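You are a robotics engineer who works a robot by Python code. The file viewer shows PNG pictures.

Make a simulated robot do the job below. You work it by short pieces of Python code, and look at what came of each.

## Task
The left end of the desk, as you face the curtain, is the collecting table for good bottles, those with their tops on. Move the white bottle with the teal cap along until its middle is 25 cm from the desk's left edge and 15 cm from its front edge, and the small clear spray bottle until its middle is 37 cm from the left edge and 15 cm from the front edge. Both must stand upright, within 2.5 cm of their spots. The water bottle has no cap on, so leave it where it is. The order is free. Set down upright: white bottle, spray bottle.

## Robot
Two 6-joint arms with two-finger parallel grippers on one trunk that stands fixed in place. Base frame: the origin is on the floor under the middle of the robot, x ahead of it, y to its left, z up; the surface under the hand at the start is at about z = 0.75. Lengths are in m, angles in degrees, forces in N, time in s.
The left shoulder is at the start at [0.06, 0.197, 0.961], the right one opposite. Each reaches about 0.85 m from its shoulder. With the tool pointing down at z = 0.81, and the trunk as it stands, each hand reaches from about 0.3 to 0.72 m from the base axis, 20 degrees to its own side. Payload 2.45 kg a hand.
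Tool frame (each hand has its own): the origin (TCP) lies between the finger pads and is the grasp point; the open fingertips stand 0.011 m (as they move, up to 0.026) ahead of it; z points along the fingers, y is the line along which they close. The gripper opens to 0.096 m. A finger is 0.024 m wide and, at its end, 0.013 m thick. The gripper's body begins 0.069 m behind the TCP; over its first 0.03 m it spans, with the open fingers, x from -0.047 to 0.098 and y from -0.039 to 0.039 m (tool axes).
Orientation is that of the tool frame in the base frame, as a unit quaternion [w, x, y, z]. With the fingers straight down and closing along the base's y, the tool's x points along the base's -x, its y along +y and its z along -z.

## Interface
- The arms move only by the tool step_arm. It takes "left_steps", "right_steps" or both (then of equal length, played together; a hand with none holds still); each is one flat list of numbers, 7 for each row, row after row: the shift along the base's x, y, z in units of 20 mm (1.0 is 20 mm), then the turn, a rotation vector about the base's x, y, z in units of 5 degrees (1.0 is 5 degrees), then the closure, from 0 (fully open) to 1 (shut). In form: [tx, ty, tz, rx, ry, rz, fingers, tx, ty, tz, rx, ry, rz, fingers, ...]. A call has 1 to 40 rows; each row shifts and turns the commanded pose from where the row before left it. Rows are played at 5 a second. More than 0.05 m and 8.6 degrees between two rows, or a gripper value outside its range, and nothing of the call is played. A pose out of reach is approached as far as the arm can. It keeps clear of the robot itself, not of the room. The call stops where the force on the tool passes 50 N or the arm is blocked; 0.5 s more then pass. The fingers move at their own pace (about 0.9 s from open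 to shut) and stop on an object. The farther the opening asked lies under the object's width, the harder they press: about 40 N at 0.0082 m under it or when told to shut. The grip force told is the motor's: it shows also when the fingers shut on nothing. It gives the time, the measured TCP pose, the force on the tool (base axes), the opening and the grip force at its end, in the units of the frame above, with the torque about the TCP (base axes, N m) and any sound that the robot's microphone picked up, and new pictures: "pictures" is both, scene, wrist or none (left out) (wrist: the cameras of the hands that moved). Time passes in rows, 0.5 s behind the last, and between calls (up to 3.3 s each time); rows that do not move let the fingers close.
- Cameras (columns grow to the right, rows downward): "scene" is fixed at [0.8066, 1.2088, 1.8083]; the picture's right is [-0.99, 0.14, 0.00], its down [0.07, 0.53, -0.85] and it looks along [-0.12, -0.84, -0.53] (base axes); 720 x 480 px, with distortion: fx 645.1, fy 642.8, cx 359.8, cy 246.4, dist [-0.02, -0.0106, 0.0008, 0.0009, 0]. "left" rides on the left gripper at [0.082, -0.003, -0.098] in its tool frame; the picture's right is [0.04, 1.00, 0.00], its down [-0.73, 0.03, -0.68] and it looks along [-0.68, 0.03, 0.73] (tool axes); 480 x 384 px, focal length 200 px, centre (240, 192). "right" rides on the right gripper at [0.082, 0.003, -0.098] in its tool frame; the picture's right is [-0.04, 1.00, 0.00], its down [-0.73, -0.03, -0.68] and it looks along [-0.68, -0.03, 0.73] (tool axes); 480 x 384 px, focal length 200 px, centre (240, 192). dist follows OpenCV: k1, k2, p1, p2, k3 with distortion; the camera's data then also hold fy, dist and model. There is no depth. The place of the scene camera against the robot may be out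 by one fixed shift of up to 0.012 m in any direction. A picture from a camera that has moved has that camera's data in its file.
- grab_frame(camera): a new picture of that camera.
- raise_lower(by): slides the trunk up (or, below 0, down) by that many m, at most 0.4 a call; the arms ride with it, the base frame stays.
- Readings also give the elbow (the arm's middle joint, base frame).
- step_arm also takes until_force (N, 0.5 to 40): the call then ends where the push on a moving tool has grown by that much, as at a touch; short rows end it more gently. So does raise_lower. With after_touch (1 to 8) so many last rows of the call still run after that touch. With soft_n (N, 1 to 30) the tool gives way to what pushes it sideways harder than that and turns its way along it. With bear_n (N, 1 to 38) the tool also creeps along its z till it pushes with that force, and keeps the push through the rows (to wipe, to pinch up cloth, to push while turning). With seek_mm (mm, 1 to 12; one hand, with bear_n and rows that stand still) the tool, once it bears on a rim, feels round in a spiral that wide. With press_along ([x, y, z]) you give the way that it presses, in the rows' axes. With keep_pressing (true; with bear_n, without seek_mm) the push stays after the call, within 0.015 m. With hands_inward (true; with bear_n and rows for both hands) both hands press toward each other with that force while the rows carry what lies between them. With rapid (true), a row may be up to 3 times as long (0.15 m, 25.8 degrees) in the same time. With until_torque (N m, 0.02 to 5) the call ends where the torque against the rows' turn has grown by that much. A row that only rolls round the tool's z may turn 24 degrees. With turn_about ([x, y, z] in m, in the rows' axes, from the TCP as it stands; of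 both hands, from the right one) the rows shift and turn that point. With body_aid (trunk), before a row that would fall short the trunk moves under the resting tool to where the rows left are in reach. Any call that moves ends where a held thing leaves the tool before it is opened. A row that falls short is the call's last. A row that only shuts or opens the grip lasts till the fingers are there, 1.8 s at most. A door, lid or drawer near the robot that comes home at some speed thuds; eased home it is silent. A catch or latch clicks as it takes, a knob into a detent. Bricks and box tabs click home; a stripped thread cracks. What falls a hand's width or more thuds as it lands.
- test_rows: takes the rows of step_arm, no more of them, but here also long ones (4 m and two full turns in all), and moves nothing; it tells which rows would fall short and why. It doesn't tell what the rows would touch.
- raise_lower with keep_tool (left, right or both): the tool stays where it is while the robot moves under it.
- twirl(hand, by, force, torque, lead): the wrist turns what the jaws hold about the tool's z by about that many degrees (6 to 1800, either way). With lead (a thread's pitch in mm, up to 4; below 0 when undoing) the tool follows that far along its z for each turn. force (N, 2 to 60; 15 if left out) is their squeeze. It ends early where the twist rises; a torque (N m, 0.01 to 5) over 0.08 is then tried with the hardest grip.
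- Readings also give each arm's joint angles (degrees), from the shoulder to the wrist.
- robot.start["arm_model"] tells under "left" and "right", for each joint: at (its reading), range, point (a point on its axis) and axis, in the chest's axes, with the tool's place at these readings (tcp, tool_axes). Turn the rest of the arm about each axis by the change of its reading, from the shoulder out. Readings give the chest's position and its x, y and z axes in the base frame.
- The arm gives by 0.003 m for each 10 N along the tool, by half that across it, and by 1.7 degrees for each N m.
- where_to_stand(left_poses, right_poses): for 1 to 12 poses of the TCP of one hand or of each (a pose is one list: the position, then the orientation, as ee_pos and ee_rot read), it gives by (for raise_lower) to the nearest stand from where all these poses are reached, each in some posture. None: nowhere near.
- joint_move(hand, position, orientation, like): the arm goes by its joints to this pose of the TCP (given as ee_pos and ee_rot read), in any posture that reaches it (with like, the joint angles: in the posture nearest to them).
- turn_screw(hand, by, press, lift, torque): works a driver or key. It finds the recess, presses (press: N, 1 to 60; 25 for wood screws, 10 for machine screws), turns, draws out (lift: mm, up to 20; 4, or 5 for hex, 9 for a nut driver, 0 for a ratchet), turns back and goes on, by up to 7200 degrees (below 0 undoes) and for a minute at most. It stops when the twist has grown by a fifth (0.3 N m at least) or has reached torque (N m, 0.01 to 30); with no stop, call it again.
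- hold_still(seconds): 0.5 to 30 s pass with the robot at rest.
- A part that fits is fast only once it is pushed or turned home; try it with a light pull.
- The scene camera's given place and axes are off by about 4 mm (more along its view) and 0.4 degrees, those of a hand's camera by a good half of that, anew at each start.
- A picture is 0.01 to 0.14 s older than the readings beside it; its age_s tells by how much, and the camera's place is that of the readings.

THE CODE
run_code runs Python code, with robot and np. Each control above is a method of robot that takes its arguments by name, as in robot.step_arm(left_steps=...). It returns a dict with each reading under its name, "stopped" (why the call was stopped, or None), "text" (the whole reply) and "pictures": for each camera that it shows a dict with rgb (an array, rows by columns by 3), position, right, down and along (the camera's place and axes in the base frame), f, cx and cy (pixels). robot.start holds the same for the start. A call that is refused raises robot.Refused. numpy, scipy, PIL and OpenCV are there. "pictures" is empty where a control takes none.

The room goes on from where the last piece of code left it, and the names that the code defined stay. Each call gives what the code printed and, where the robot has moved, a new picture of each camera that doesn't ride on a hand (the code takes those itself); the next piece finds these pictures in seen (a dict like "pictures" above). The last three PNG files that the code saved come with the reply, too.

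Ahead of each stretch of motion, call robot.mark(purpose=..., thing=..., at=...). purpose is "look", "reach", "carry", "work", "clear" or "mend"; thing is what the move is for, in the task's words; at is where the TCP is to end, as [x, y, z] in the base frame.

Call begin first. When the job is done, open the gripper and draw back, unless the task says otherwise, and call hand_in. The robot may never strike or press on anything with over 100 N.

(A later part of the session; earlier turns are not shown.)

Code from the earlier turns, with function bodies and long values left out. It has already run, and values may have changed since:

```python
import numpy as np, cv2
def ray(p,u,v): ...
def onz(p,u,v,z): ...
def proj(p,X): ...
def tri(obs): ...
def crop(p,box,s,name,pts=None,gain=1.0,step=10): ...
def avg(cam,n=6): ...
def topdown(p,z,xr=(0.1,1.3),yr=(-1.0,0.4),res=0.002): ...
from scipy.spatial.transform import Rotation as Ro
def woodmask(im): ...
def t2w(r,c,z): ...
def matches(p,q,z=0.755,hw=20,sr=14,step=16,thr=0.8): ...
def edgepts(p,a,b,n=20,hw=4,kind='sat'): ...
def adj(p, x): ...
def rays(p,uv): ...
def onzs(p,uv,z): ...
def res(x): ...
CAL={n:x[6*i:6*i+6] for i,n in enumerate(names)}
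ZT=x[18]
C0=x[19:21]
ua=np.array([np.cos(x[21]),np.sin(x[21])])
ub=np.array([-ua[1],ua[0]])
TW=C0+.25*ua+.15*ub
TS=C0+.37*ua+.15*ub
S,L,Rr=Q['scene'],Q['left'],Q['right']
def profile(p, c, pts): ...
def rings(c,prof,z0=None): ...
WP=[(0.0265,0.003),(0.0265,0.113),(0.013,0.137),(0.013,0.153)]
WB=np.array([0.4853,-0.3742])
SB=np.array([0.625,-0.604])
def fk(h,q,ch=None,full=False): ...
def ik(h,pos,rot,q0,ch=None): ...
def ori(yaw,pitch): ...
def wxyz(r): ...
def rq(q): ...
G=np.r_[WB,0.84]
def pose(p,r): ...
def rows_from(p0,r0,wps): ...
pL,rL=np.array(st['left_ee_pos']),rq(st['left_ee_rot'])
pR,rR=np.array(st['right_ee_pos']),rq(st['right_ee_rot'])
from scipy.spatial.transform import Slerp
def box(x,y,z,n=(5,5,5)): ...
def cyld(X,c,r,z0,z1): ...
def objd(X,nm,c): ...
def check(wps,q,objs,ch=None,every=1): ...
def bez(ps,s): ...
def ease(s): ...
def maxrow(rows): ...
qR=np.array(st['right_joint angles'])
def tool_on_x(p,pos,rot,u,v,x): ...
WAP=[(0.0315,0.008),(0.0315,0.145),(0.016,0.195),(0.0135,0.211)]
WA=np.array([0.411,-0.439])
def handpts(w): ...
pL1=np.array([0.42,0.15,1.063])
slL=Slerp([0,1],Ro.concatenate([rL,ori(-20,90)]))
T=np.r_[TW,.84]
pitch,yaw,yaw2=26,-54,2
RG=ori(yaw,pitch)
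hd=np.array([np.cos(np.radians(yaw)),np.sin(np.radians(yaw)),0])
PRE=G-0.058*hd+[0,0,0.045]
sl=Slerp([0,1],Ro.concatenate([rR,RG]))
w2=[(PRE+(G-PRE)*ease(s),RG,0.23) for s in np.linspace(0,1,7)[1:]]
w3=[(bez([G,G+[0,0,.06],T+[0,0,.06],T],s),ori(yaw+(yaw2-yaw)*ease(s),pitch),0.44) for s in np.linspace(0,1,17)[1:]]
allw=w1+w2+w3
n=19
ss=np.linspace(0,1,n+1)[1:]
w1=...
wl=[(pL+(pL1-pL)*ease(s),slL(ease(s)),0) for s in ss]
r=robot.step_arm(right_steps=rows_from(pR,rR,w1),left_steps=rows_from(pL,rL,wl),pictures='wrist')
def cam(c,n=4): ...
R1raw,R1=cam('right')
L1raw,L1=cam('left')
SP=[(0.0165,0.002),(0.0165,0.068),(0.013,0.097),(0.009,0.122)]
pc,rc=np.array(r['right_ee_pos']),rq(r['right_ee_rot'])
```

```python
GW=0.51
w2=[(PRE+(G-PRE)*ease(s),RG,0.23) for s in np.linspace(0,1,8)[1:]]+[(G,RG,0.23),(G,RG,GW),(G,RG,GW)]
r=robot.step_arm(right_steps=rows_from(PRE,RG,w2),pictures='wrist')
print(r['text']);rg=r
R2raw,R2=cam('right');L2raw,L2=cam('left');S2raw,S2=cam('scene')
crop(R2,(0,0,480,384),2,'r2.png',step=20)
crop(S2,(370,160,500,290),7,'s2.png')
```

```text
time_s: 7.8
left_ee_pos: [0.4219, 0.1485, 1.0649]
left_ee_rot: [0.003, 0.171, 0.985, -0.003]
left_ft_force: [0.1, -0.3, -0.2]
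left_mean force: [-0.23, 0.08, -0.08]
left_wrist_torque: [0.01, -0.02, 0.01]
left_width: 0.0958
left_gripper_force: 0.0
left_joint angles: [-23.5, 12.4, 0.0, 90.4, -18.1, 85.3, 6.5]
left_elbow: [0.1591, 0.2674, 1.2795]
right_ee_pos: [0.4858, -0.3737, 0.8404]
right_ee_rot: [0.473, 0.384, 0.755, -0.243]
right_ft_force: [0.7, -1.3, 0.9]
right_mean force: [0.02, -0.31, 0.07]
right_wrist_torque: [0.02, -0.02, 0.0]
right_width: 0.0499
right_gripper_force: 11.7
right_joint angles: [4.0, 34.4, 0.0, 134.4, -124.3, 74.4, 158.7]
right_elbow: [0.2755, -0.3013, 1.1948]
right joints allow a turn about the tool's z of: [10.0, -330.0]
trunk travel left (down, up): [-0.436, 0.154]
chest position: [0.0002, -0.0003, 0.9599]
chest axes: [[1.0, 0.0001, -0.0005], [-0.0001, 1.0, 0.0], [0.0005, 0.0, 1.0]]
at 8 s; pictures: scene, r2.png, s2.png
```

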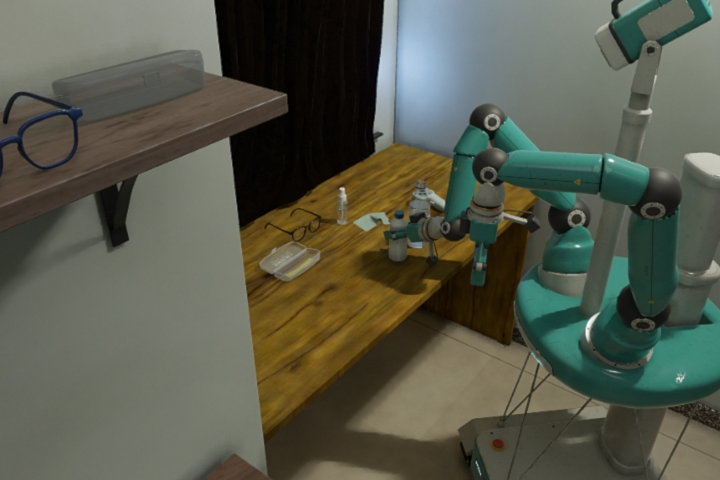

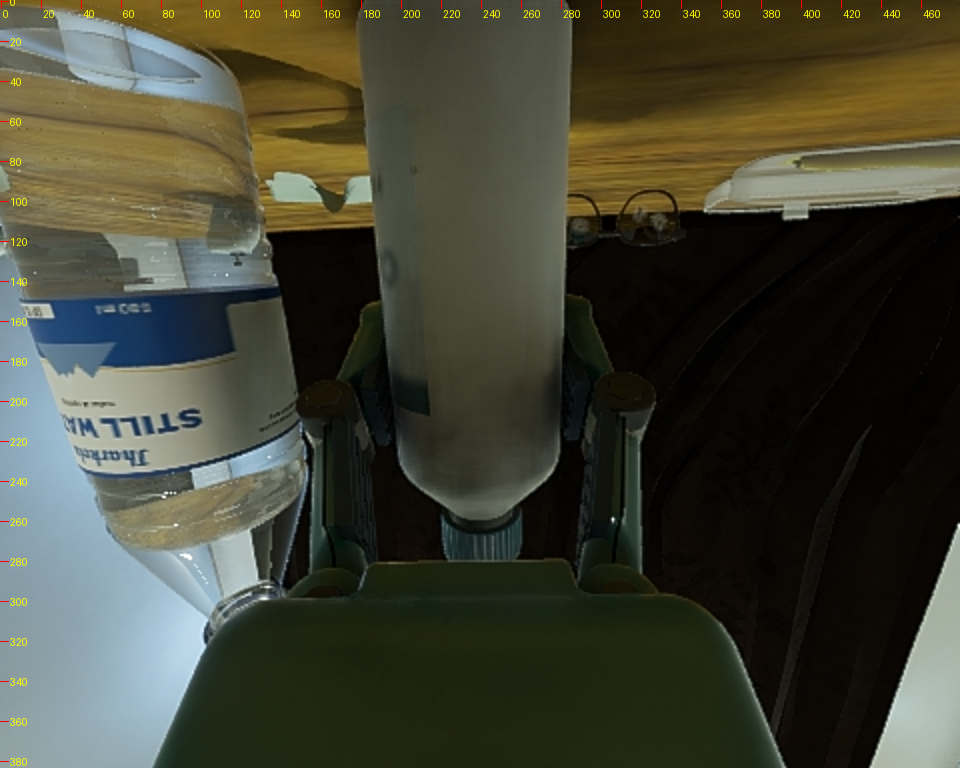

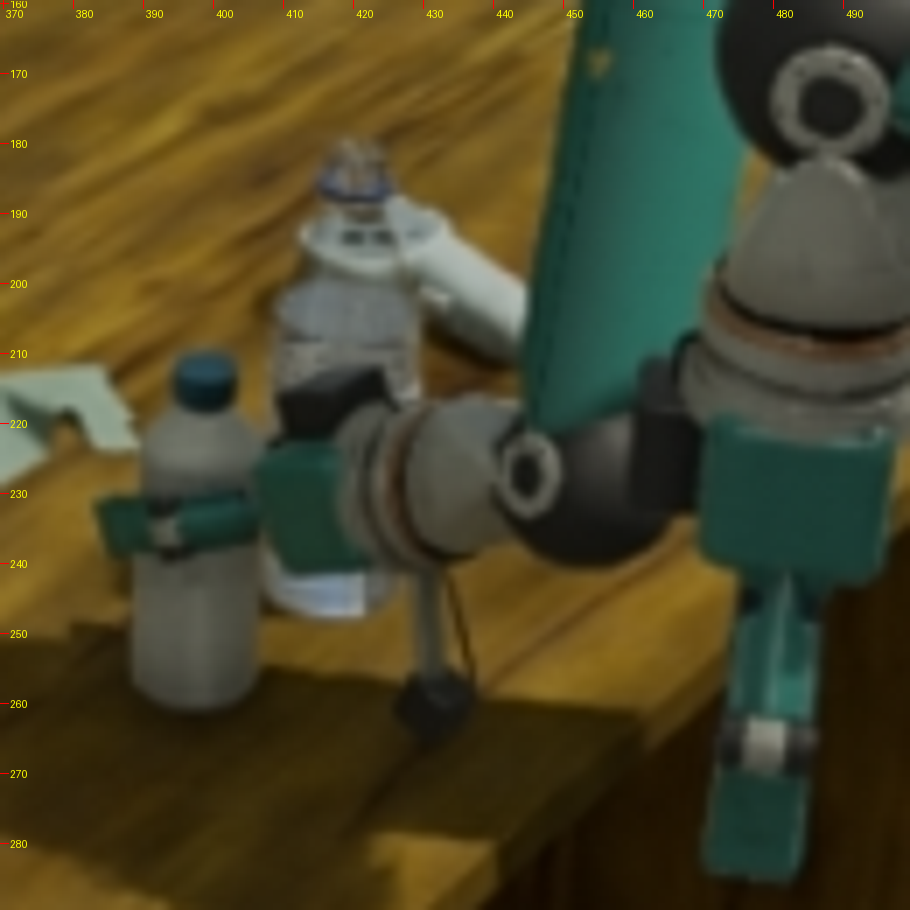

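```python
GW=0.555
T=np.r_[TW,.84];TH=T+[0,0,0.008]
n=22;w3=[(G,RG,GW)]
for s in np.linspace(0,1,n+1)[1:]:
    k=ease((s-0.06)/0.88)
    p=G+(T-G)*k;p[2]=G[2]+0.04*ease(s/0.25)-0.032*ease((s-0.72)/0.28)
    w3.append((p,ori(yaw+(yaw2-yaw)*k,pitch),GW))
RT=w3[-1][1];rows=rows_from(G,RG,w3)
t=robot.test_rows(right_steps=rows)['text'];print(maxrow(rows),t,w3[-1][0]-TH)
if t.startswith('every'):
    robot.mark(purpose='carry',thing='white bottle with the teal cap',at=[float(v) for v in T])
    r=robot.step_arm(right_steps=rows,pictures='wrist');print(r['text'])
    R3raw,R3=cam('right');L3raw,L3=cam('left');S3raw,S3=cam('scene')
    WP=[(0.026,0.003),(0.026,0.116),(0.0137,0.139),(0.0137,0.155)]
    marks=np.array([np.r_[C0+a*ua+b*ub,ZT] for a,b in [(0,0),(.1,0),(.25,0),(.37,0),(0,.075),(0,.15),(0,.3),(0,.45)]])
    pts=np.vstack([rings(TW,WP,ZT+0.008),marks])
    crop(R3,(0,0,480,384),2,'r3.png',pts=proj(R3,pts),step=20)
    crop(L3,(150,150,340,290),6,'l3.png',pts=proj(L3,pts))
    crop(S3,(240,270,400,400),6,'s3.png',pts=proj(S3,pts))
```

```text
(np.float64(0.03863991573202946), np.float64(4.323408141181704), 23) every row is in reach [0. 0. 0.]
time_s: 13.2
left_ee_pos: [0.4223, 0.1486, 1.0647]
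left_ee_rot: [0.002, 0.172, 0.985, -0.005]
left_ft_force: [-0.6, -0.3, 0.1]
left_wrist_torque: [-0.01, 0.0, 0.0]
left_width: 0.0958
left_gripper_force: 0.2
left_joint angles: [-23.5, 12.4, 0.0, 90.4, -18.1, 85.3, 6.5]
left_elbow: [0.1591, 0.2674, 1.2795]
right_ee_pos: [0.8258, -0.0096, 0.8489]
right_ee_rot: [0.533, -0.016, 0.846, 0.011]
right_ft_force: [0.4, 0.4, -1.7]
right_wrist_torque: [0.03, -0.02, -0.01]
right_width: 0.0499
right_gripper_force: 30.6
right_joint angles: [-16.3, 74.7, 0.0, 49.2, -107.9, 22.6, 97.6]
right_elbow: [0.3797, -0.1257, 1.0405]
right joints allow a turn about the tool's z of: [70.0, -270.0]
trunk travel left (down, up): [-0.436, 0.154]
chest position: [0.0006, -0.0003, 0.9599]
chest axes: [[1.0, 0.0, -0.001], [0.0, 1.0, 0.0], [0.001, 0.0, 1.0]]
at 13 s; pictures: scene, r3.png, l3.png, s3.png
```

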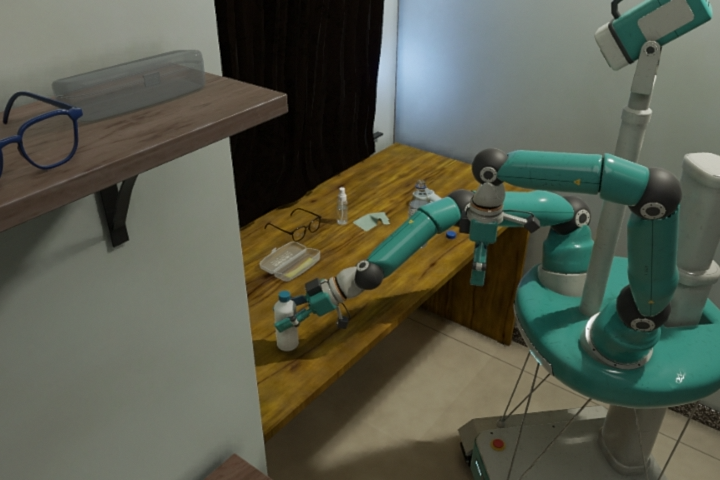

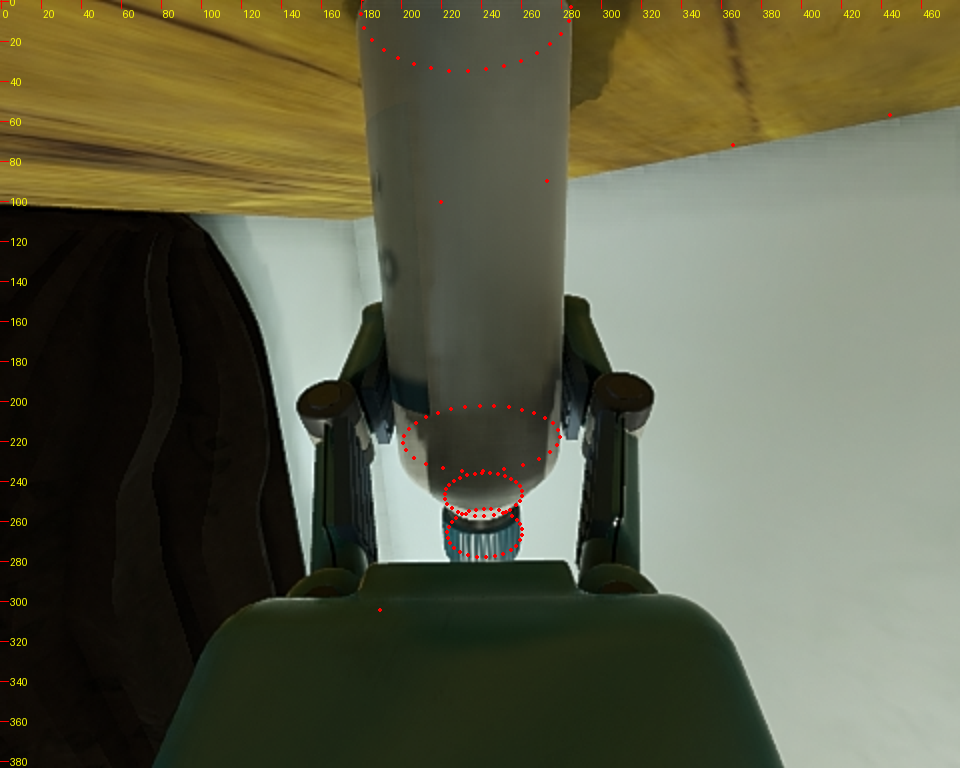

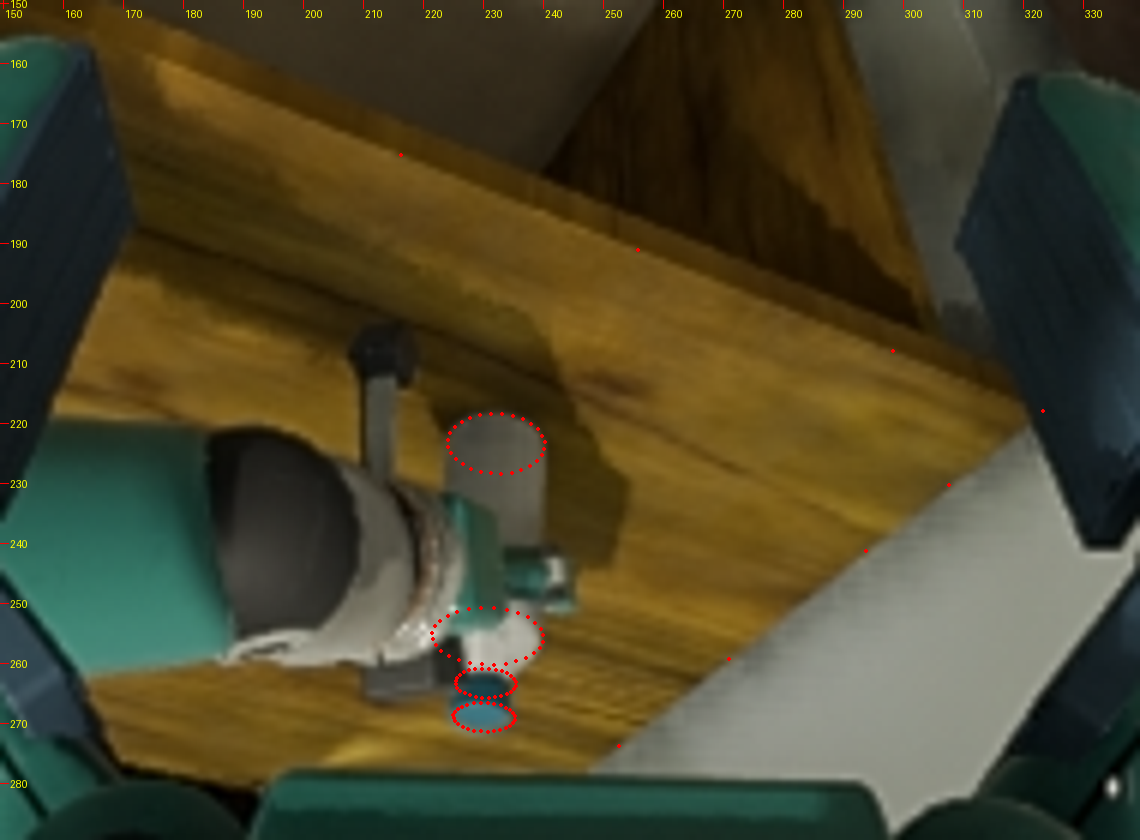

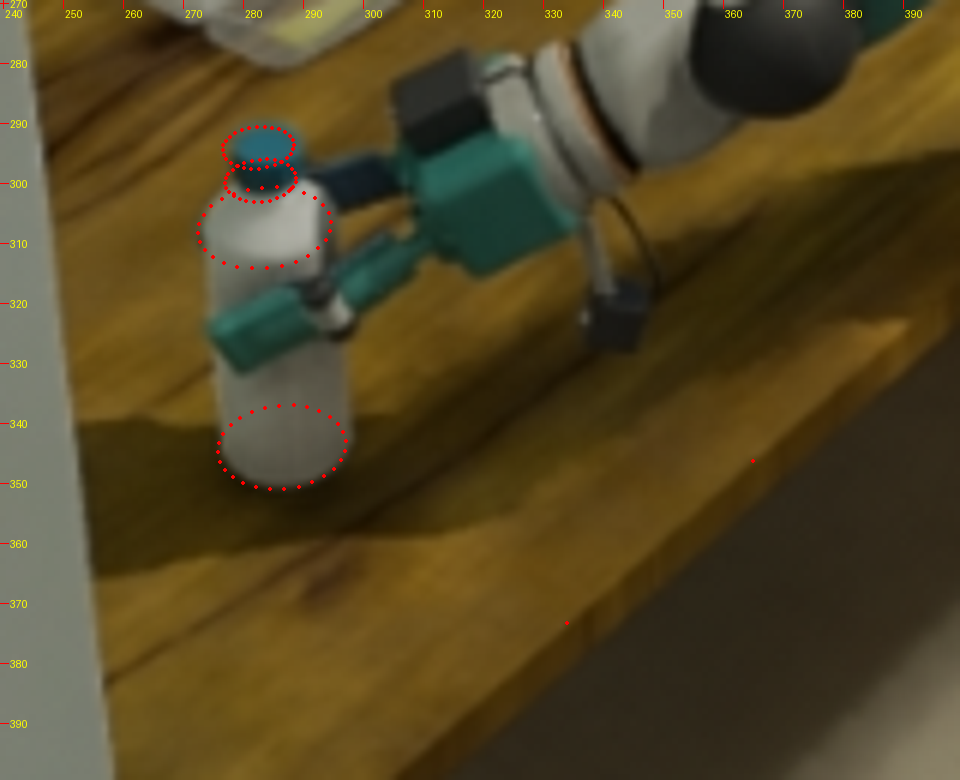

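```python
rows=[]
for dz in (-.003,-.002,-.002,-.0015,-.0015,-.001,-.001): rows+=[0,0,dz/.02,0,0,0,GW]
r=robot.step_arm(right_steps=rows,until_force=3);print(r['text'],r['stopped'])
```

```text
time_s: 15.0
left_ee_pos: [0.4221, 0.1485, 1.0648]
left_ee_rot: [0.003, 0.171, 0.985, -0.003]
left_ft_force: [0.1, 0.7, -0.6]
left_wrist_torque: [-0.05, 0.0, -0.01]
left_width: 0.0958
left_gripper_force: 0.1
left_joint angles: [-23.5, 12.4, 0.0, 90.4, -18.1, 85.4, 6.5]
left_elbow: [0.1591, 0.2674, 1.2795]
right_ee_pos: [0.8258, -0.0097, 0.8407]
right_ee_rot: [0.532, -0.014, 0.846, 0.009]
right_ft_force: [-0.5, 0.3, -1.4]
right_wrist_torque: [-0.02, 0.04, -0.03]
right_width: 0.0499
right_gripper_force: 30.3
right_joint angles: [-16.0, 75.7, 0.0, 48.7, -109.4, 22.6, 99.0]
right_elbow: [0.3817, -0.1288, 1.0387]
right joints allow a turn about the tool's z of: [70.0, -270.0]
trunk travel left (down, up): [-0.436, 0.154]
chest position: [0.0005, -0.0003, 0.9599]
chest axes: [[1.0, 0.0, -0.0008], [0.0, 1.0, 0.0], [0.0008, 0.0, 1.0]]
stopped in row 7 (right hand): the force on the tool changed by as much as was asked; the commanded pose now lies on the row's line, as far along as the tool got stopped in row 7 (right hand): the force on the tool changed by as much as was asked; the commanded pose now lies on the row's line, as far along as the tool got
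at 15 s; pictures: scene
```

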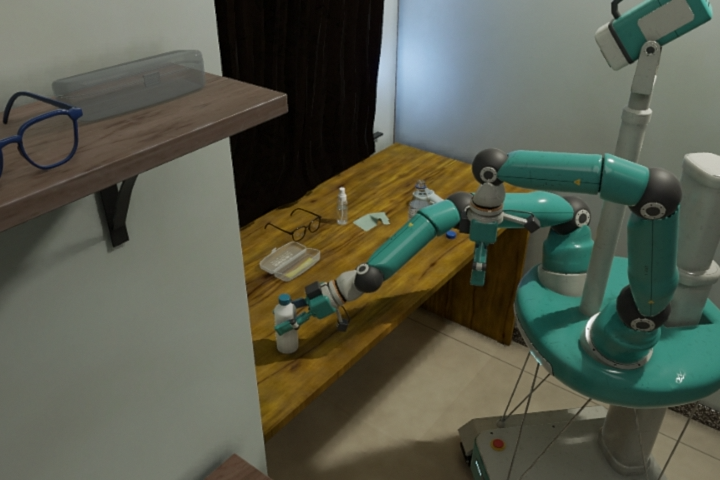

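```python
from scipy.interpolate import CubicSpline
print(tri([(S,341.7,188),(L1,6.5,251)]),tri([(S,341.7,221.3),(L1,38.3,217.3)]))
pc,rc=np.array(r['right_ee_pos']),RT;qc=np.array(r['right_joint angles'])
SB=np.array([0.626,-0.604])
ys,ps=-12,50
RS=ori(ys,ps);GS=np.r_[SB,ZT+0.061];hs=np.array([np.cos(np.radians(ys)),np.sin(np.radians(ys)),0])
PS=GS-0.052*hs+[0,0,0.05]
def spline(ps_,n):
    ps_=np.array(ps_);d=np.r_[0,np.cumsum(np.linalg.norm(np.diff(ps_,axis=0),axis=1)**0.7)];d/=d[-1]
    k=np.linspace(0,1,n+1)[1:];k=0.25*k+0.75*ease(k)
    return CubicSpline(d,ps_,bc_type='natural')(k),k
pp,kk=spline([pc,pc+[-0.04,-0.001,0.02],pc+[-0.085,-0.015,0.055],[0.675,-0.27,0.95],[0.585,-0.53,0.935],PS+[-0.008,0.008,0.035],PS],28)
w4=[(pc,rc,0.23)]+[(p,ori(2+(ys-2)*ease((k-.25)/.65),26+(ps-26)*ease((k-.08)/.5)),0.23) for p,k in zip(pp,kk)]
w5=[(PS+(GS-PS)*ease(s),RS,0.23) for s in np.linspace(0,1,7)[1:]]
q=check(w4+w5,qc,{'water':WA,'white':TW,'spray':SB})
print(maxrow(rows_from(pc,rc,w4)),robot.test_rows(right_steps=rows_from(pc,rc,w4+w5))['text'])
```

```text
(array([ 0.625 , -0.6011,  0.8742]), [0.0005270605403152524, 0.0005270605403152723]) (array([ 0.6261, -0.6058,  0.7505]), [0.0001655104028936063, 0.00016551040289361187])
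0 [ 0.826 -0.01   0.841] [ -16   76   48 -108   22   97] e0.0 desk 0.034 water 0.383/0.29 white 0.009/0.14 spray 0.535/0.50
1 [ 0.82  -0.01   0.843] [ -16   75   51 -111   23  101] e0.0 desk 0.037 water 0.381/0.29 white 0.009/0.15 spray 0.535/0.50
2 [ 0.813 -0.01   0.847] [ -16   72   55 -115   24  105] e0.0 desk 0.040 water 0.378/0.29 white 0.010/0.16 spray 0.535/0.50
3 [ 0.803 -0.01   0.851] [ -17   70   60 -119   25  110] e0.0 desk 0.045 water 0.374/0.29 white 0.010/0.17 spray 0.535/0.50
4 [ 0.79  -0.01   0.858] [ -17   67   65 -122   27  114] e0.0 desk 0.051 water 0.370/0.29 white 0.012/0.18 spray 0.535/0.51
5 [ 0.776 -0.011  0.867] [ -18   64   70 -124   28  117] e0.0 desk 0.061 water 0.366/0.29 white 0.019/0.20 spray 0.532/0.51
6 [ 0.761 -0.014  0.878] [ -19   60   76 -123   29  117] e0.0 desk 0.074 water 0.361/0.29 white 0.029/0.22 spray 0.527/0.52
7 [ 0.746 -0.021  0.891] [ -19   56   80 -121   29  116] e0.0 desk 0.090 water 0.354/0.30 white 0.044/0.23 spray 0.520/0.52
8 [ 0.732 -0.035  0.904] [ -19   52   84 -117   28  112] e0.0 desk 0.108 water 0.343/0.29 white 0.057/0.25 spray 0.506/0.52
9 [ 0.72  -0.06   0.915] [ -17   47   87 -111   26  105] e0.0 desk 0.126 water 0.326/0.28 white 0.072/0.27 spray 0.483/0.51
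10 [ 0.71  -0.092  0.926] [ -15   43   90 -101   23   94] e0.0 desk 0.144 water 0.302/0.27 white 0.089/0.29 spray 0.452/0.49
11 [ 0.701 -0.133  0.934] [-12  39  90 -87  21  78] e0.0 desk 0.160 water 0.274/0.26 white 0.116/0.31 spray 0.413/0.46
12 [ 0.692 -0.179  0.941] [ -8  35  90 -70  20  59] e0.0 desk 0.168 water 0.234/0.24 white 0.151/0.33 spray 0.369/0.43
13 [ 0.684 -0.228  0.946] [ -3  32  89 -54  21  41] e0.0 desk 0.173 water 0.193/0.21 white 0.193/0.36 spray 0.322/0.40
14 [ 0.673 -0.278  0.951] [  2  30  88 -41  23  26] e0.0 desk 0.177 water 0.155/0.19 white 0.238/0.40 spray 0.275/0.37
15 [ 0.661 -0.325  0.954] [  7  28  87 -33  25  15] e0.0 desk 0.180 water 0.116/0.17 white 0.285/0.43 spray 0.228/0.34
16 [ 0.647 -0.37   0.955] [ 12  26  87 -26  25   6] e0.0 desk 0.181 water 0.079/0.15 white 0.331/0.47 spray 0.183/0.32
17 [ 0.632 -0.412  0.955] [ 17  24  87 -20  25  -2] e0.0 desk 0.181 water 0.047/0.13 white 0.374/0.50 spray 0.143/0.30
18 [ 0.618 -0.45   0.952] [ 21  24  86 -14  25 -10] e0.0 desk 0.178 water 0.030/0.12 white 0.413/0.53 spray 0.109/0.29
19 [ 0.604 -0.484  0.947] [ 26  23  85  -8  25 -17] e0.0 desk 0.174 water 0.021/0.11 white 0.449/0.56 spray 0.081/0.27
20 [ 0.592 -0.514  0.94 ] [ 29  24  84  -2  25 -24] e0.0 desk 0.167 water 0.016/0.11 white 0.480/0.58 spray 0.063/0.26
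21 [ 0.581 -0.54   0.931] [ 33  25  83   3  25 -31] e0.0 desk 0.157 water 0.030/0.11 white 0.506/0.60 spray 0.053/0.25
22 [ 0.573 -0.56   0.92 ] [ 36  26  81   7  25 -36] e0.0 desk 0.147 water 0.043/0.10 white 0.527/0.62 spray 0.047/0.25
23 [ 0.568 -0.575  0.909] [ 38  27  80  11  25 -41] e0.0 desk 0.135 water 0.052/0.10 white 0.542/0.63 spray 0.044/0.24
24 [ 0.567 -0.585  0.897] [ 39  29  79  13  25 -44] e0.0 desk 0.123 water 0.059/0.10 white 0.551/0.63 spray 0.043/0.23
25 [ 0.568 -0.59   0.885] [ 40  30  79  15  24 -46] e0.0 desk 0.111 water 0.062/0.09 white 0.554/0.63 spray 0.042/0.22
26 [ 0.571 -0.592  0.875] [ 40  32  78  16  24 -47] e0.0 desk 0.101 water 0.064/0.09 white 0.555/0.63 spray 0.040/0.21
27 [ 0.573 -0.593  0.867] [ 40  33  78  16  23 -48] e0.0 desk 0.093 water 0.065/0.08 white 0.555/0.63 spray 0.036/0.20
28 [ 0.575 -0.593  0.861] [ 40  34  77  17  23 -48] e0.0 desk 0.088 water 0.066/0.08 white 0.555/0.63 spray 0.034/0.20
29 [ 0.579 -0.594  0.858] [ 40  34  76  17  23 -48] e0.0 desk 0.084 water 0.067/0.08 white 0.554/0.62 spray 0.032/0.19
30 [ 0.588 -0.596  0.848] [ 40  37  74  16  23 -47] e0.0 desk 0.075 water 0.070/0.08 white 0.552/0.62 spray 0.027/0.18
31 [ 0.601 -0.599  0.836] [ 40  40  70  15  23 -46] e0.0 desk 0.063 water 0.074/0.07 white 0.550/0.61 spray 0.020/0.16
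32 [ 0.613 -0.601  0.824] [ 39  43  66  14  24 -45] e0.0 desk 0.050 water 0.075/0.06 white 0.548/0.60 spray 0.020/0.14
33 [ 0.622 -0.603  0.815] [ 39  46  63  13  25 -44] e0.0 desk 0.041 water 0.075/0.06 white 0.546/0.60 spray 0.020/0.13
34 [ 0.626 -0.604  0.811] [ 39  47  61  13  25 -44] e0.0 desk 0.038 water 0.076/0.05 white 0.546/0.60 spray 0.014/0.13
(np.float64(0.050857157824810595), np.float64(3.443953410308755), 29) every row is in reach
at 15 s; pictures: scene
```

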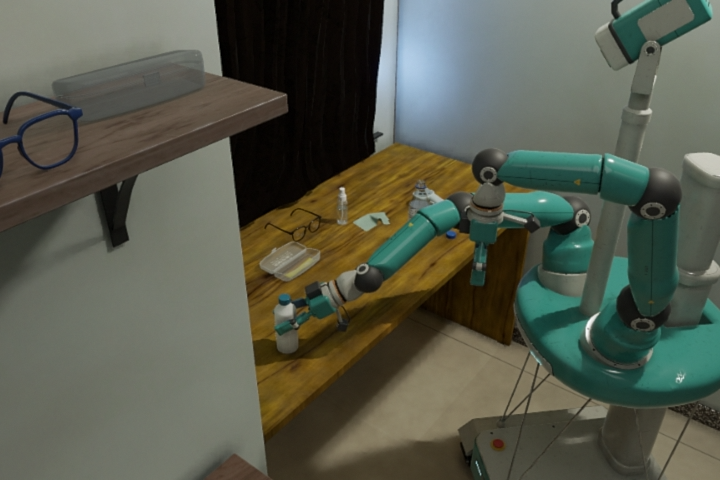

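```python
SB=np.array([0.6257,-0.6035]);GS=np.r_[SB,ZT+0.061]
PS=GS-0.045*hs+[0,0,0.058]
BK=pc+[-0.075,-0.003,0.05];RB=ori(2,30)
w4a=[(pc,rc,0.23)]+[(pc+(BK-pc)*ease(s),ori(2,26+4*ease(s)**2),0.23) for s in np.linspace(0,1,7)[1:]]
pp,kk=spline([BK,[0.715,-0.12,0.935],[0.69,-0.30,0.965],[0.65,-0.49,0.968],[0.595,-0.58,0.925],PS],23)
w4b=[(p,ori(2+(ys-2)*ease((k-.05)/.85),30+(ps-30)*ease(k/.55)),0.23) for p,k in zip(pp,kk)]
w5=[(PS+(GS-PS)*ease(s),RS,0.23) for s in np.linspace(0,1,7)[1:]]
q=check(w4a+w4b+w5,qc,{'water':WA,'white':TW,'spray':SB})
print(maxrow(rows_from(pc,rc,w4a+w4b)),robot.test_rows(right_steps=rows_from(pc,rc,w4a+w4b+w5))['text'])
```

```text
0 [ 0.826 -0.01   0.841] [ -16   76   48 -108   22   97] e0.0 desk 0.034 water 0.383/0.29 white 0.009/0.14 spray 0.534/0.50
1 [ 0.82  -0.01   0.844] [ -16   74   51 -111   23  101] e0.0 desk 0.038 water 0.381/0.29 white 0.009/0.15 spray 0.534/0.50
2 [ 0.806 -0.01   0.854] [ -17   70   58 -115   25  106] e0.0 desk 0.048 water 0.375/0.29 white 0.009/0.16 spray 0.535/0.50
3 [ 0.788 -0.011  0.866] [ -18   66   65 -118   26  110] e0.0 desk 0.061 water 0.370/0.29 white 0.012/0.19 spray 0.534/0.51
4 [ 0.77  -0.012  0.878] [ -19   62   71 -117   27  110] e0.0 desk 0.076 water 0.366/0.30 white 0.024/0.21 spray 0.531/0.52
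5 [ 0.756 -0.012  0.887] [ -20   59   75 -115   28  109] e0.0 desk 0.088 water 0.365/0.30 white 0.037/0.22 spray 0.529/0.52
6 [ 0.751 -0.013  0.891] [ -20   58   77 -114   28  108] e0.0 desk 0.093 water 0.365/0.30 white 0.042/0.23 spray 0.528/0.53
7 [ 0.748 -0.021  0.895] [ -19   56   78 -115   28  109] e0.0 desk 0.097 water 0.357/0.30 white 0.044/0.23 spray 0.520/0.52
8 [ 0.743 -0.033  0.9  ] [ -19   54   81 -116   27  110] e0.0 desk 0.104 water 0.346/0.29 white 0.046/0.24 spray 0.509/0.52
9 [ 0.737 -0.049  0.908] [ -18   51   84 -116   26  110] e0.0 desk 0.113 water 0.332/0.28 white 0.053/0.25 spray 0.493/0.51
10 [ 0.73  -0.069  0.917] [ -16   48   86 -114   25  107] e0.0 desk 0.124 water 0.317/0.28 white 0.064/0.26 spray 0.474/0.50
11 [ 0.722 -0.093  0.926] [ -14   44   88 -110   23  102] e0.0 desk 0.137 water 0.300/0.27 white 0.079/0.28 spray 0.452/0.49
12 [ 0.715 -0.122  0.935] [ -12   41   90 -101   21   92] e0.0 desk 0.152 water 0.280/0.26 white 0.100/0.30 spray 0.425/0.47
13 [ 0.708 -0.155  0.944] [-10  38  90 -88  20  78] e0.0 desk 0.166 water 0.260/0.25 white 0.127/0.32 spray 0.394/0.45
14 [ 0.702 -0.192  0.951] [ -6  35  89 -71  20  59] e0.0 desk 0.178 water 0.229/0.23 white 0.159/0.34 spray 0.359/0.43
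15 [ 0.697 -0.233  0.957] [ -3  33  86 -54  22  41] e0.0 desk 0.184 water 0.199/0.22 white 0.194/0.36 spray 0.321/0.40
16 [ 0.692 -0.276  0.963] [  1  32  83 -41  25  26] e0.0 desk 0.189 water 0.170/0.20 white 0.233/0.39 spray 0.282/0.37
17 [ 0.688 -0.321  0.967] [  5  32  79 -32  28  14] e0.0 desk 0.193 water 0.140/0.19 white 0.274/0.42 spray 0.240/0.35
18 [ 0.682 -0.366  0.971] [ 10  31  75 -25  31   6] e0.0 desk 0.197 water 0.113/0.18 white 0.317/0.45 spray 0.199/0.33
19 [ 0.675 -0.41   0.973] [ 14  31  73 -19  32  -1] e0.0 desk 0.199 water 0.092/0.16 white 0.360/0.48 spray 0.159/0.30
20 [ 0.664 -0.451  0.972] [ 19  31  70 -14  33  -8] e0.0 desk 0.198 water 0.079/0.15 white 0.401/0.51 spray 0.122/0.28
21 [ 0.65  -0.489  0.968] [ 23  31  69 -10  34 -14] e0.0 desk 0.194 water 0.070/0.15 white 0.440/0.55 spray 0.090/0.27
22 [ 0.633 -0.523  0.961] [ 27  30  69  -5  34 -21] e0.0 desk 0.187 water 0.060/0.14 white 0.476/0.58 spray 0.066/0.26
23 [ 0.616 -0.55   0.95 ] [ 31  30  69  -1  33 -26] e0.0 desk 0.177 water 0.058/0.13 white 0.505/0.60 spray 0.052/0.25
24 [ 0.602 -0.57   0.937] [ 34  30  70   3  32 -32] e0.0 desk 0.163 water 0.065/0.13 white 0.527/0.62 spray 0.042/0.24
25 [ 0.593 -0.583  0.921] [ 36  31  71   7  30 -36] e0.0 desk 0.147 water 0.067/0.12 white 0.540/0.63 spray 0.038/0.23
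26 [ 0.588 -0.589  0.904] [ 38  32  73   9  28 -39] e0.0 desk 0.130 water 0.066/0.11 white 0.547/0.63 spray 0.034/0.22
27 [ 0.585 -0.592  0.889] [ 39  33  74  12  27 -42] e0.0 desk 0.115 water 0.066/0.10 white 0.550/0.63 spray 0.031/0.21
28 [ 0.583 -0.593  0.877] [ 39  33  75  13  25 -44] e0.0 desk 0.103 water 0.066/0.09 white 0.552/0.63 spray 0.033/0.20
29 [ 0.582 -0.594  0.869] [ 40  34  75  15  24 -46] e0.0 desk 0.096 water 0.067/0.09 white 0.554/0.63 spray 0.032/0.20
30 [ 0.585 -0.595  0.865] [ 40  35  74  14  24 -46] e0.0 desk 0.091 water 0.068/0.08 white 0.553/0.62 spray 0.029/0.19
31 [ 0.593 -0.597  0.854] [ 40  37  72  14  24 -45] e0.0 desk 0.080 water 0.071/0.08 white 0.551/0.62 spray 0.026/0.18
32 [ 0.604 -0.599  0.84 ] [ 39  40  69  14  24 -45] e0.0 desk 0.067 water 0.076/0.07 white 0.549/0.61 spray 0.021/0.16
33 [ 0.614 -0.601  0.826] [ 39  43  66  14  24 -45] e0.0 desk 0.053 water 0.076/0.06 white 0.547/0.60 spray 0.020/0.14
34 [ 0.622 -0.603  0.816] [ 39  46  63  13  25 -44] e0.0 desk 0.042 water 0.075/0.06 white 0.546/0.60 spray 0.020/0.13
35 [ 0.626 -0.604  0.811] [ 39  47  62  13  25 -44] e0.0 desk 0.038 water 0.075/0.05 white 0.545/0.60 spray 0.014/0.13
(np.float64(0.04541561308020526), np.float64(3.2076835230828413), 30) every row is in reach
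at 15 s; pictures: scene
```

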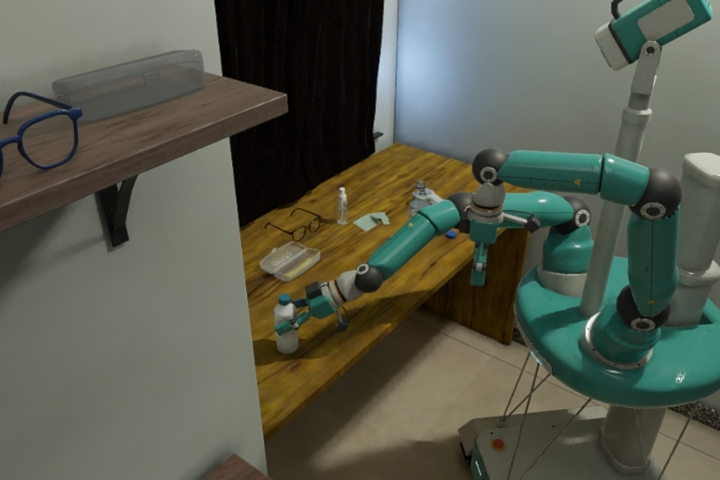

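```python
pp,kk=spline([BK,[0.715,-0.12,0.935],[0.69,-0.30,0.965],[0.65,-0.49,0.968],[0.595,-0.58,0.925],PS],26)
w4b=[(p,ori(2+(ys-2)*ease((k-.05)/.85),30+(ps-30)*ease(k/.55)),0.23) for p,k in zip(pp,kk)]
robot.mark(purpose='clear',thing='white bottle with the teal cap',at=[float(v) for v in BK])
r=robot.step_arm(right_steps=rows_from(pc,rc,w4a));print(r['right_ee_pos'],r['right_width'],r['right_ft_force'],r['stopped'])
if r['stopped'] is None and r['right_width']>0.07:
    robot.mark(purpose='reach',thing='small clear spray bottle',at=[float(v) for v in GS])
    r=robot.step_arm(right_steps=rows_from(BK,RB,w4b),pictures='wrist')
print(r['text'])
print(np.array(r['right_ee_pos'])-PS,np.degrees((rq(r['right_ee_rot'])*RS.inv()).as_rotvec()))
R4raw,R4=cam('right');L4raw,L4=cam('left');S4raw,S4=cam('scene')
crop(R4,(120,0,360,260),4,'r4.png',pts=proj(R4,rings(SB,SP)),step=10)
crop(L4,(150,150,340,290),5,'l4.png',pts=proj(L4,np.vstack([rings(TW,WP),marks])))
```

```text
[0.7518, -0.0105, 0.8916] 0.0743 [-0.5, 0.6, 0.8] None
time_s: 22.8
left_ee_pos: [0.4219, 0.1485, 1.0649]
left_ee_rot: [0.003, 0.171, 0.985, -0.003]
left_ft_force: [-0.2, 0.1, -0.3]
left_wrist_torque: [0.0, 0.0, 0.02]
left_width: 0.0958
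left_gripper_force: 0.0
left_joint angles: [-23.5, 12.4, 0.0, 90.4, -18.1, 85.3, 6.5]
left_elbow: [0.1591, 0.2674, 1.2795]
right_ee_pos: [0.5819, -0.5925, 0.8703]
right_ee_rot: [0.342, 0.098, 0.934, -0.036]
right_ft_force: [0.8, -0.9, -0.8]
right_wrist_torque: [-0.02, 0.0, -0.02]
right_width: 0.0743
right_gripper_force: 0.1
right_joint angles: [39.6, 33.5, 0.0, 75.5, 14.9, 24.3, -46.1]
right_elbow: [0.2254, -0.4129, 1.1566]
right joints allow a turn about the tool's z of: [220.0, -120.0]
trunk travel left (down, up): [-0.436, 0.154]
chest position: [0.0002, -0.0004, 0.9599]
chest axes: [[1.0, 0.0, -0.0006], [0.0, 1.0, 0.0001], [0.0006, -0.0001, 1.0]]
[0.0002 0.0016 0.0011] [-0.0585 -0.216   0.0158]
at 23 s; pictures: scene, r4.png, l4.png
```

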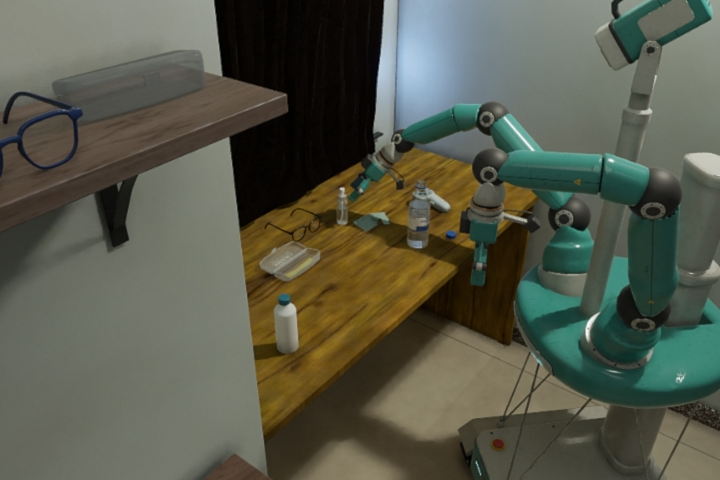

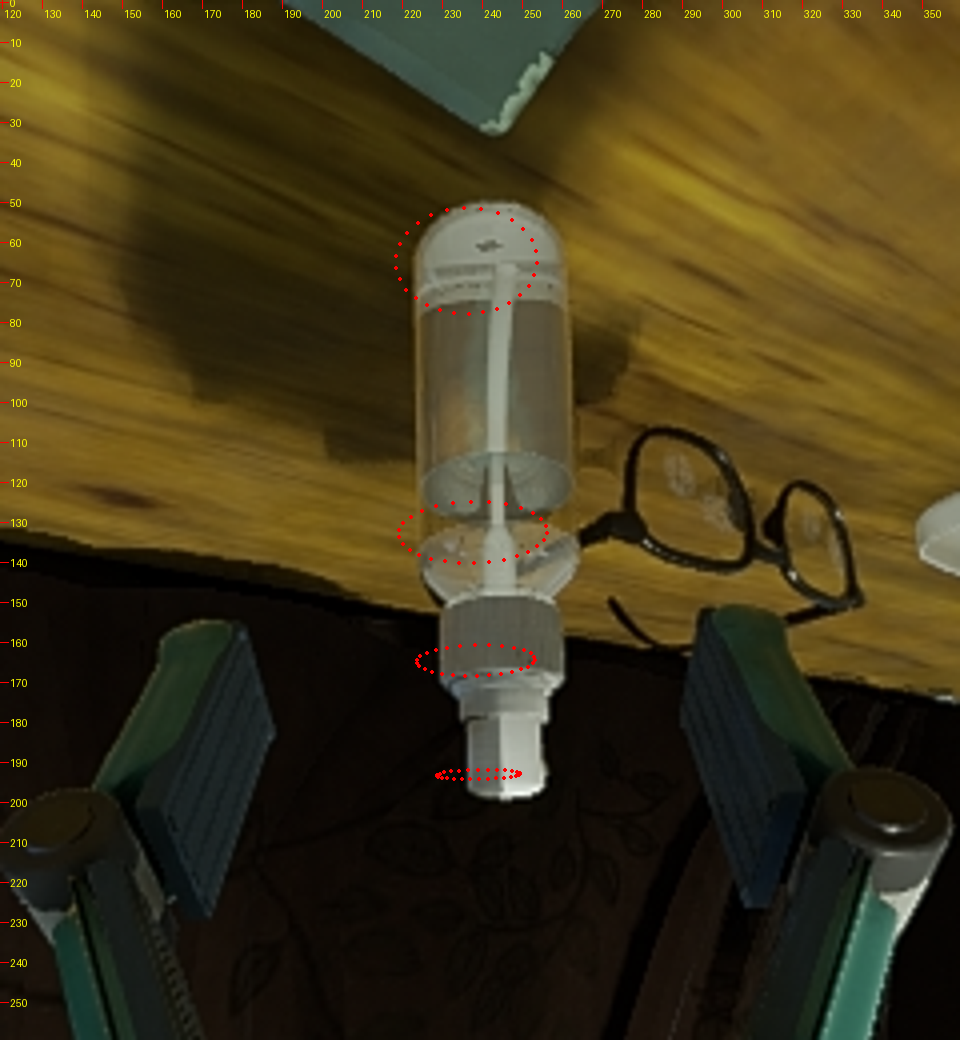

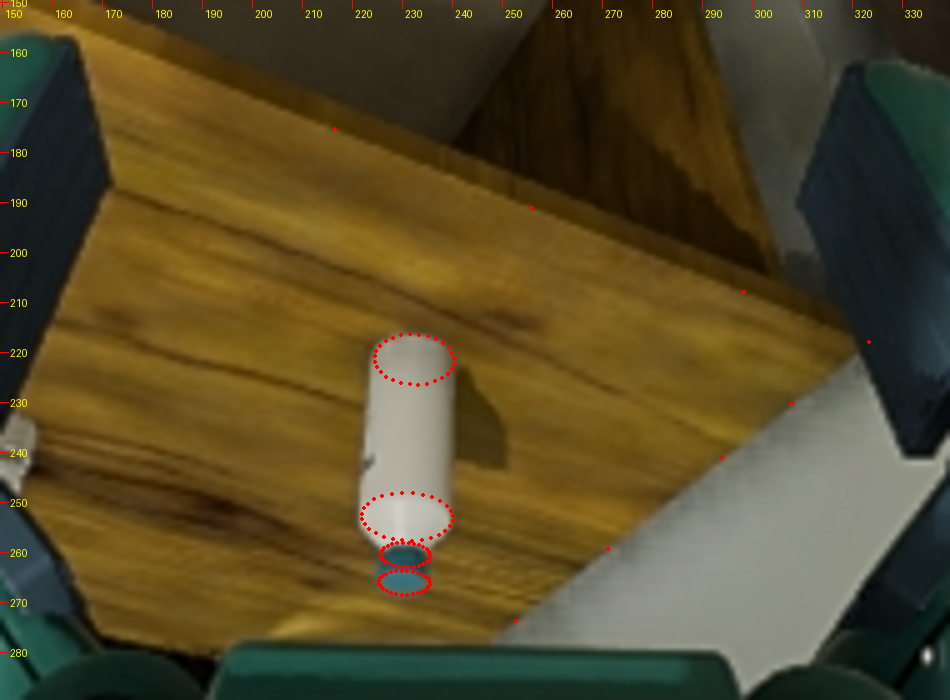

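```python
pr=profile(R4,SB,[(223,70),(261,70),(224,130),(264,130),(229.5,160),(260.5,160),(236,190),(255.5,190),(246,199)]);print(pr)
print(tri([(S,341.7,188),(R4,245.8,197.5)]),onz(R4,241,49.5,ZT+0.002))
lat=-pr[:8,0].mean()+0.002
yl=RS.apply([0,1,0]);SB2=SB+lat*yl[:2]-0.0015*hs[:2];print(lat,SB2)
pm=np.array(r['right_ee_pos']);qc=np.array(r['right_joint angles'])
GS=np.r_[SB2,ZT+0.061]
w5=[]
for s in np.linspace(0,1,8)[1:]:
    d=GS-pm;dl=(d@yl)*yl
    w5.append((pm+(d-dl)*ease(s)+dl*ease(s*1.6),RS,0.23+0.2*ease(s)))
GSW=0.72;TSP=np.r_[TS,GS[2]];yt=8
def carry_s(n=26):
    pp,kk=spline([GS,GS+[0.004,0.008,0.04],[0.655,-0.50,0.905],[0.70,-0.31,0.905],[0.738,-0.125,0.855],TSP+[0,0,0.008]],n)
    return [(p,ori(ys+(yt-ys)*ease((k-.15)/.75),ps),GSW) for p,k in zip(pp,kk)]
w6=carry_s()
q=check(w5+w6,qc,{'water':WA,'white':TW,'spray':SB2})
print(maxrow(rows_from(pm,RS,w5+w6)),robot.test_rows(right_steps=rows_from(pm,RS,w5+w6))['text'])
```

```text
[[ 0.0124  0.0059]
 [-0.0231  0.0067]
 [ 0.0122  0.0646]
 [-0.0236  0.0655]
 [ 0.0078  0.0924]
 [-0.0195  0.0931]
 [ 0.0026  0.1192]
 [-0.0142  0.1196]
 [-0.0058  0.1272]]
(array([ 0.6253, -0.5977,  0.8764]), [0.0001002946913822874, 0.00010029469138224703]) [ 0.6088 -0.5949  0.7522]
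0.007677531430274908 [ 0.6258 -0.5957]
0 [ 0.584 -0.592  0.867] [ 39  34  75  14  24 -45] e0.0 desk 0.093 water 0.066/0.08 white 0.551/0.62 spray 0.025/0.19
1 [ 0.591 -0.592  0.859] [ 39  36  74  14  24 -45] e0.0 desk 0.084 water 0.066/0.08 white 0.549/0.62 spray 0.021/0.18
2 [ 0.6   -0.592  0.847] [ 39  38  72  14  23 -44] e0.0 desk 0.072 water 0.068/0.07 white 0.547/0.61 spray 0.018/0.17
3 [ 0.609 -0.592  0.834] [ 39  41  70  13  23 -44] e0.0 desk 0.059 water 0.069/0.06 white 0.546/0.60 spray 0.014/0.15
4 [ 0.617 -0.594  0.823] [ 39  43  67  13  23 -44] e0.0 desk 0.047 water 0.069/0.06 white 0.547/0.60 spray 0.012/0.14
5 [ 0.623 -0.595  0.815] [ 39  45  65  13  23 -43] e0.0 desk 0.039 water 0.068/0.05 white 0.547/0.59 spray 0.011/0.13
6 [ 0.626 -0.596  0.811] [ 39  46  64  13  23 -43] e0.0 desk 0.035 water 0.068/0.05 white 0.547/0.59 spray 0.010/0.13
7 [ 0.626 -0.595  0.817] [ 38  45  64  12  24 -43] e0.0 desk 0.039 water 0.070/0.05 white 0.555/0.59 spray -0.004/0.13
8 [ 0.627 -0.595  0.824] [ 38  45  64  11  25 -42] e0.0 desk 0.047 water 0.073/0.06 white 0.555/0.59 spray -0.004/0.13
9 [ 0.627 -0.594  0.834] [ 38  44  63  10  26 -40] e0.0 desk 0.057 water 0.077/0.06 white 0.554/0.59 spray -0.006/0.14
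10 [ 0.629 -0.59   0.846] [ 37  43  64   9  26 -38] e0.0 desk 0.069 water 0.079/0.07 white 0.552/0.59 spray -0.005/0.15
11 [ 0.632 -0.583  0.859] [ 36  41  64   7  27 -36] e0.0 desk 0.081 water 0.074/0.07 white 0.545/0.59 spray -0.008/0.16
12 [ 0.636 -0.57   0.872] [ 34  40  65   4  27 -32] e0.0 desk 0.095 water 0.066/0.08 white 0.534/0.58 spray -0.007/0.17
13 [ 0.641 -0.551  0.885] [ 32  38  67   0  27 -28] e0.0 desk 0.107 water 0.058/0.08 white 0.515/0.56 spray 0.010/0.18
14 [ 0.648 -0.527  0.896] [ 29  37  70  -3  26 -23] e0.0 desk 0.119 water 0.053/0.09 white 0.492/0.55 spray 0.036/0.19
15 [ 0.655 -0.5    0.905] [ 26  35  72  -7  26 -18] e0.0 desk 0.128 water 0.055/0.10 white 0.463/0.53 spray 0.065/0.21
16 [ 0.663 -0.47   0.911] [ 23  35  74 -11  25 -14] e0.0 desk 0.134 water 0.060/0.10 white 0.432/0.51 spray 0.096/0.22
17 [ 0.67  -0.439  0.914] [ 20  34  76 -14  25 -10] e0.0 desk 0.137 water 0.066/0.11 white 0.400/0.48 spray 0.126/0.24
18 [ 0.678 -0.406  0.914] [ 17  35  77 -17  24  -6] e0.0 desk 0.137 water 0.076/0.12 white 0.366/0.46 spray 0.158/0.25
19 [ 0.686 -0.372  0.912] [ 13  35  78 -20  23  -2] e0.0 desk 0.135 water 0.092/0.13 white 0.330/0.43 spray 0.191/0.27
20 [ 0.694 -0.337  0.908] [ 10  36  79 -24  22   2] e0.0 desk 0.131 water 0.112/0.14 white 0.293/0.40 spray 0.220/0.29
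21 [ 0.702 -0.3    0.904] [  7  38  79 -27  22   6] e0.0 desk 0.126 water 0.137/0.16 white 0.256/0.38 spray 0.252/0.31
22 [ 0.71  -0.264  0.898] [  4  40  79 -31  22  11] e0.0 desk 0.121 water 0.165/0.17 white 0.218/0.35 spray 0.285/0.33
23 [ 0.717 -0.229  0.892] [  1  42  78 -34  22  15] e0.0 desk 0.115 water 0.192/0.19 white 0.182/0.32 spray 0.317/0.35
24 [ 0.724 -0.197  0.885] [ -2  45  77 -37  22  19] e0.0 desk 0.107 water 0.219/0.20 white 0.150/0.30 spray 0.346/0.37
25 [ 0.73  -0.169  0.877] [ -4  48  75 -39  22  22] e0.0 desk 0.099 water 0.241/0.21 white 0.123/0.27 spray 0.371/0.39
26 [ 0.734 -0.146  0.867] [ -6  50  74 -41  22  25] e0.0 desk 0.090 water 0.258/0.22 white 0.102/0.25 spray 0.391/0.41
27 [ 0.737 -0.129  0.858] [ -7  52  73 -44  22  28] e0.0 desk 0.080 water 0.270/0.23 white 0.086/0.24 spray 0.406/0.42
28 [ 0.739 -0.116  0.848] [ -8  54  72 -46  22  31] e0.0 desk 0.070 water 0.279/0.23 white 0.075/0.23 spray 0.417/0.43
29 [ 0.741 -0.108  0.838] [ -9  55  71 -48  21  34] e0.0 desk 0.061 water 0.284/0.23 white 0.067/0.22 spray 0.424/0.43
30 [ 0.742 -0.101  0.83 ] [ -9  57  71 -50  21  36] e0.0 desk 0.053 water 0.287/0.23 white 0.062/0.21 spray 0.429/0.43
31 [ 0.742 -0.097  0.824] [ -9  58  70 -51  21  38] e0.0 desk 0.046 water 0.289/0.23 white 0.059/0.21 spray 0.432/0.43
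32 [ 0.743 -0.094  0.819] [ -9  58  70 -52  21  39] e0.0 desk 0.042 water 0.290/0.23 white 0.056/0.21 spray 0.435/0.44
(np.float64(0.037820143025014005), np.float64(2.1084524562311704), 33) every row is in reach
at 23 s; pictures: scene
```

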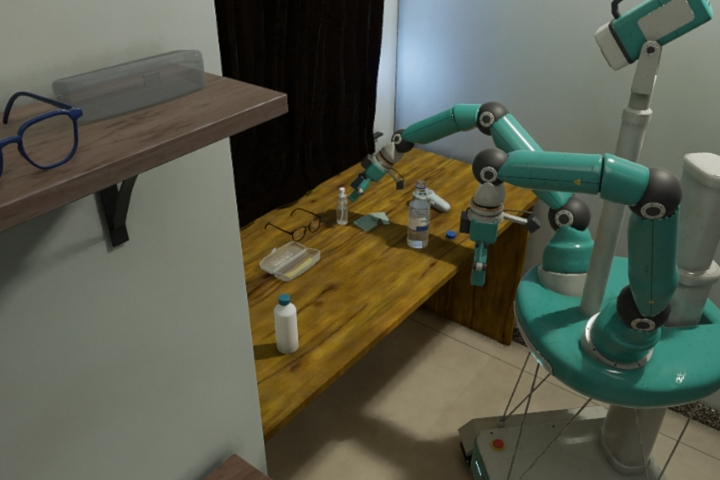

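```python
r=robot.step_arm(right_steps=rows_from(pm,RS,w5+[(GS,RS,0.43),(GS,RS,GSW),(GS,RS,GSW)]),pictures='wrist')
print(r['text']);rg=r
R5raw,R5=cam('right');S5raw,S5=cam('scene')
crop(R5,(0,0,480,384),2,'r5.png',step=20)
crop(S5,(310,130,450,260),7,'s5.png')
```

```text
time_s: 25.8
left_ee_pos: [0.4218, 0.1485, 1.0649]
left_ee_rot: [0.003, 0.171, 0.985, -0.003]
left_ft_force: [-0.2, 0.3, -0.4]
left_mean force: [0.1, 0.12, 0.09]
left_wrist_torque: [0.04, 0.0, -0.01]
left_width: 0.0958
left_gripper_force: 0.0
left_joint angles: [-23.5, 12.4, 0.0, 90.4, -18.1, 85.3, 6.5]
left_elbow: [0.1591, 0.2674, 1.2795]
right_ee_pos: [0.6264, -0.5956, 0.8108]
right_ee_rot: [0.343, 0.097, 0.934, -0.035]
right_ft_force: [0.2, -0.5, 1.3]
right_mean force: [-0.11, 0.02, 0.44]
right_wrist_torque: [-0.02, -0.05, 0.02]
right_width: 0.0343
right_gripper_force: 24.4
right_joint angles: [38.7, 45.6, 0.0, 64.2, 14.2, 23.2, -44.9]
right_elbow: [0.2647, -0.421, 1.1007]
right joints allow a turn about the tool's z of: [210.0, -130.0]
trunk travel left (down, up): [-0.436, 0.154]
chest position: [0.0002, -0.0003, 0.9599]
chest axes: [[1.0, 0.0, -0.0005], [0.0, 1.0, 0.0], [0.0005, 0.0, 1.0]]
at 26 s; pictures: scene, r5.png, s5.png
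```

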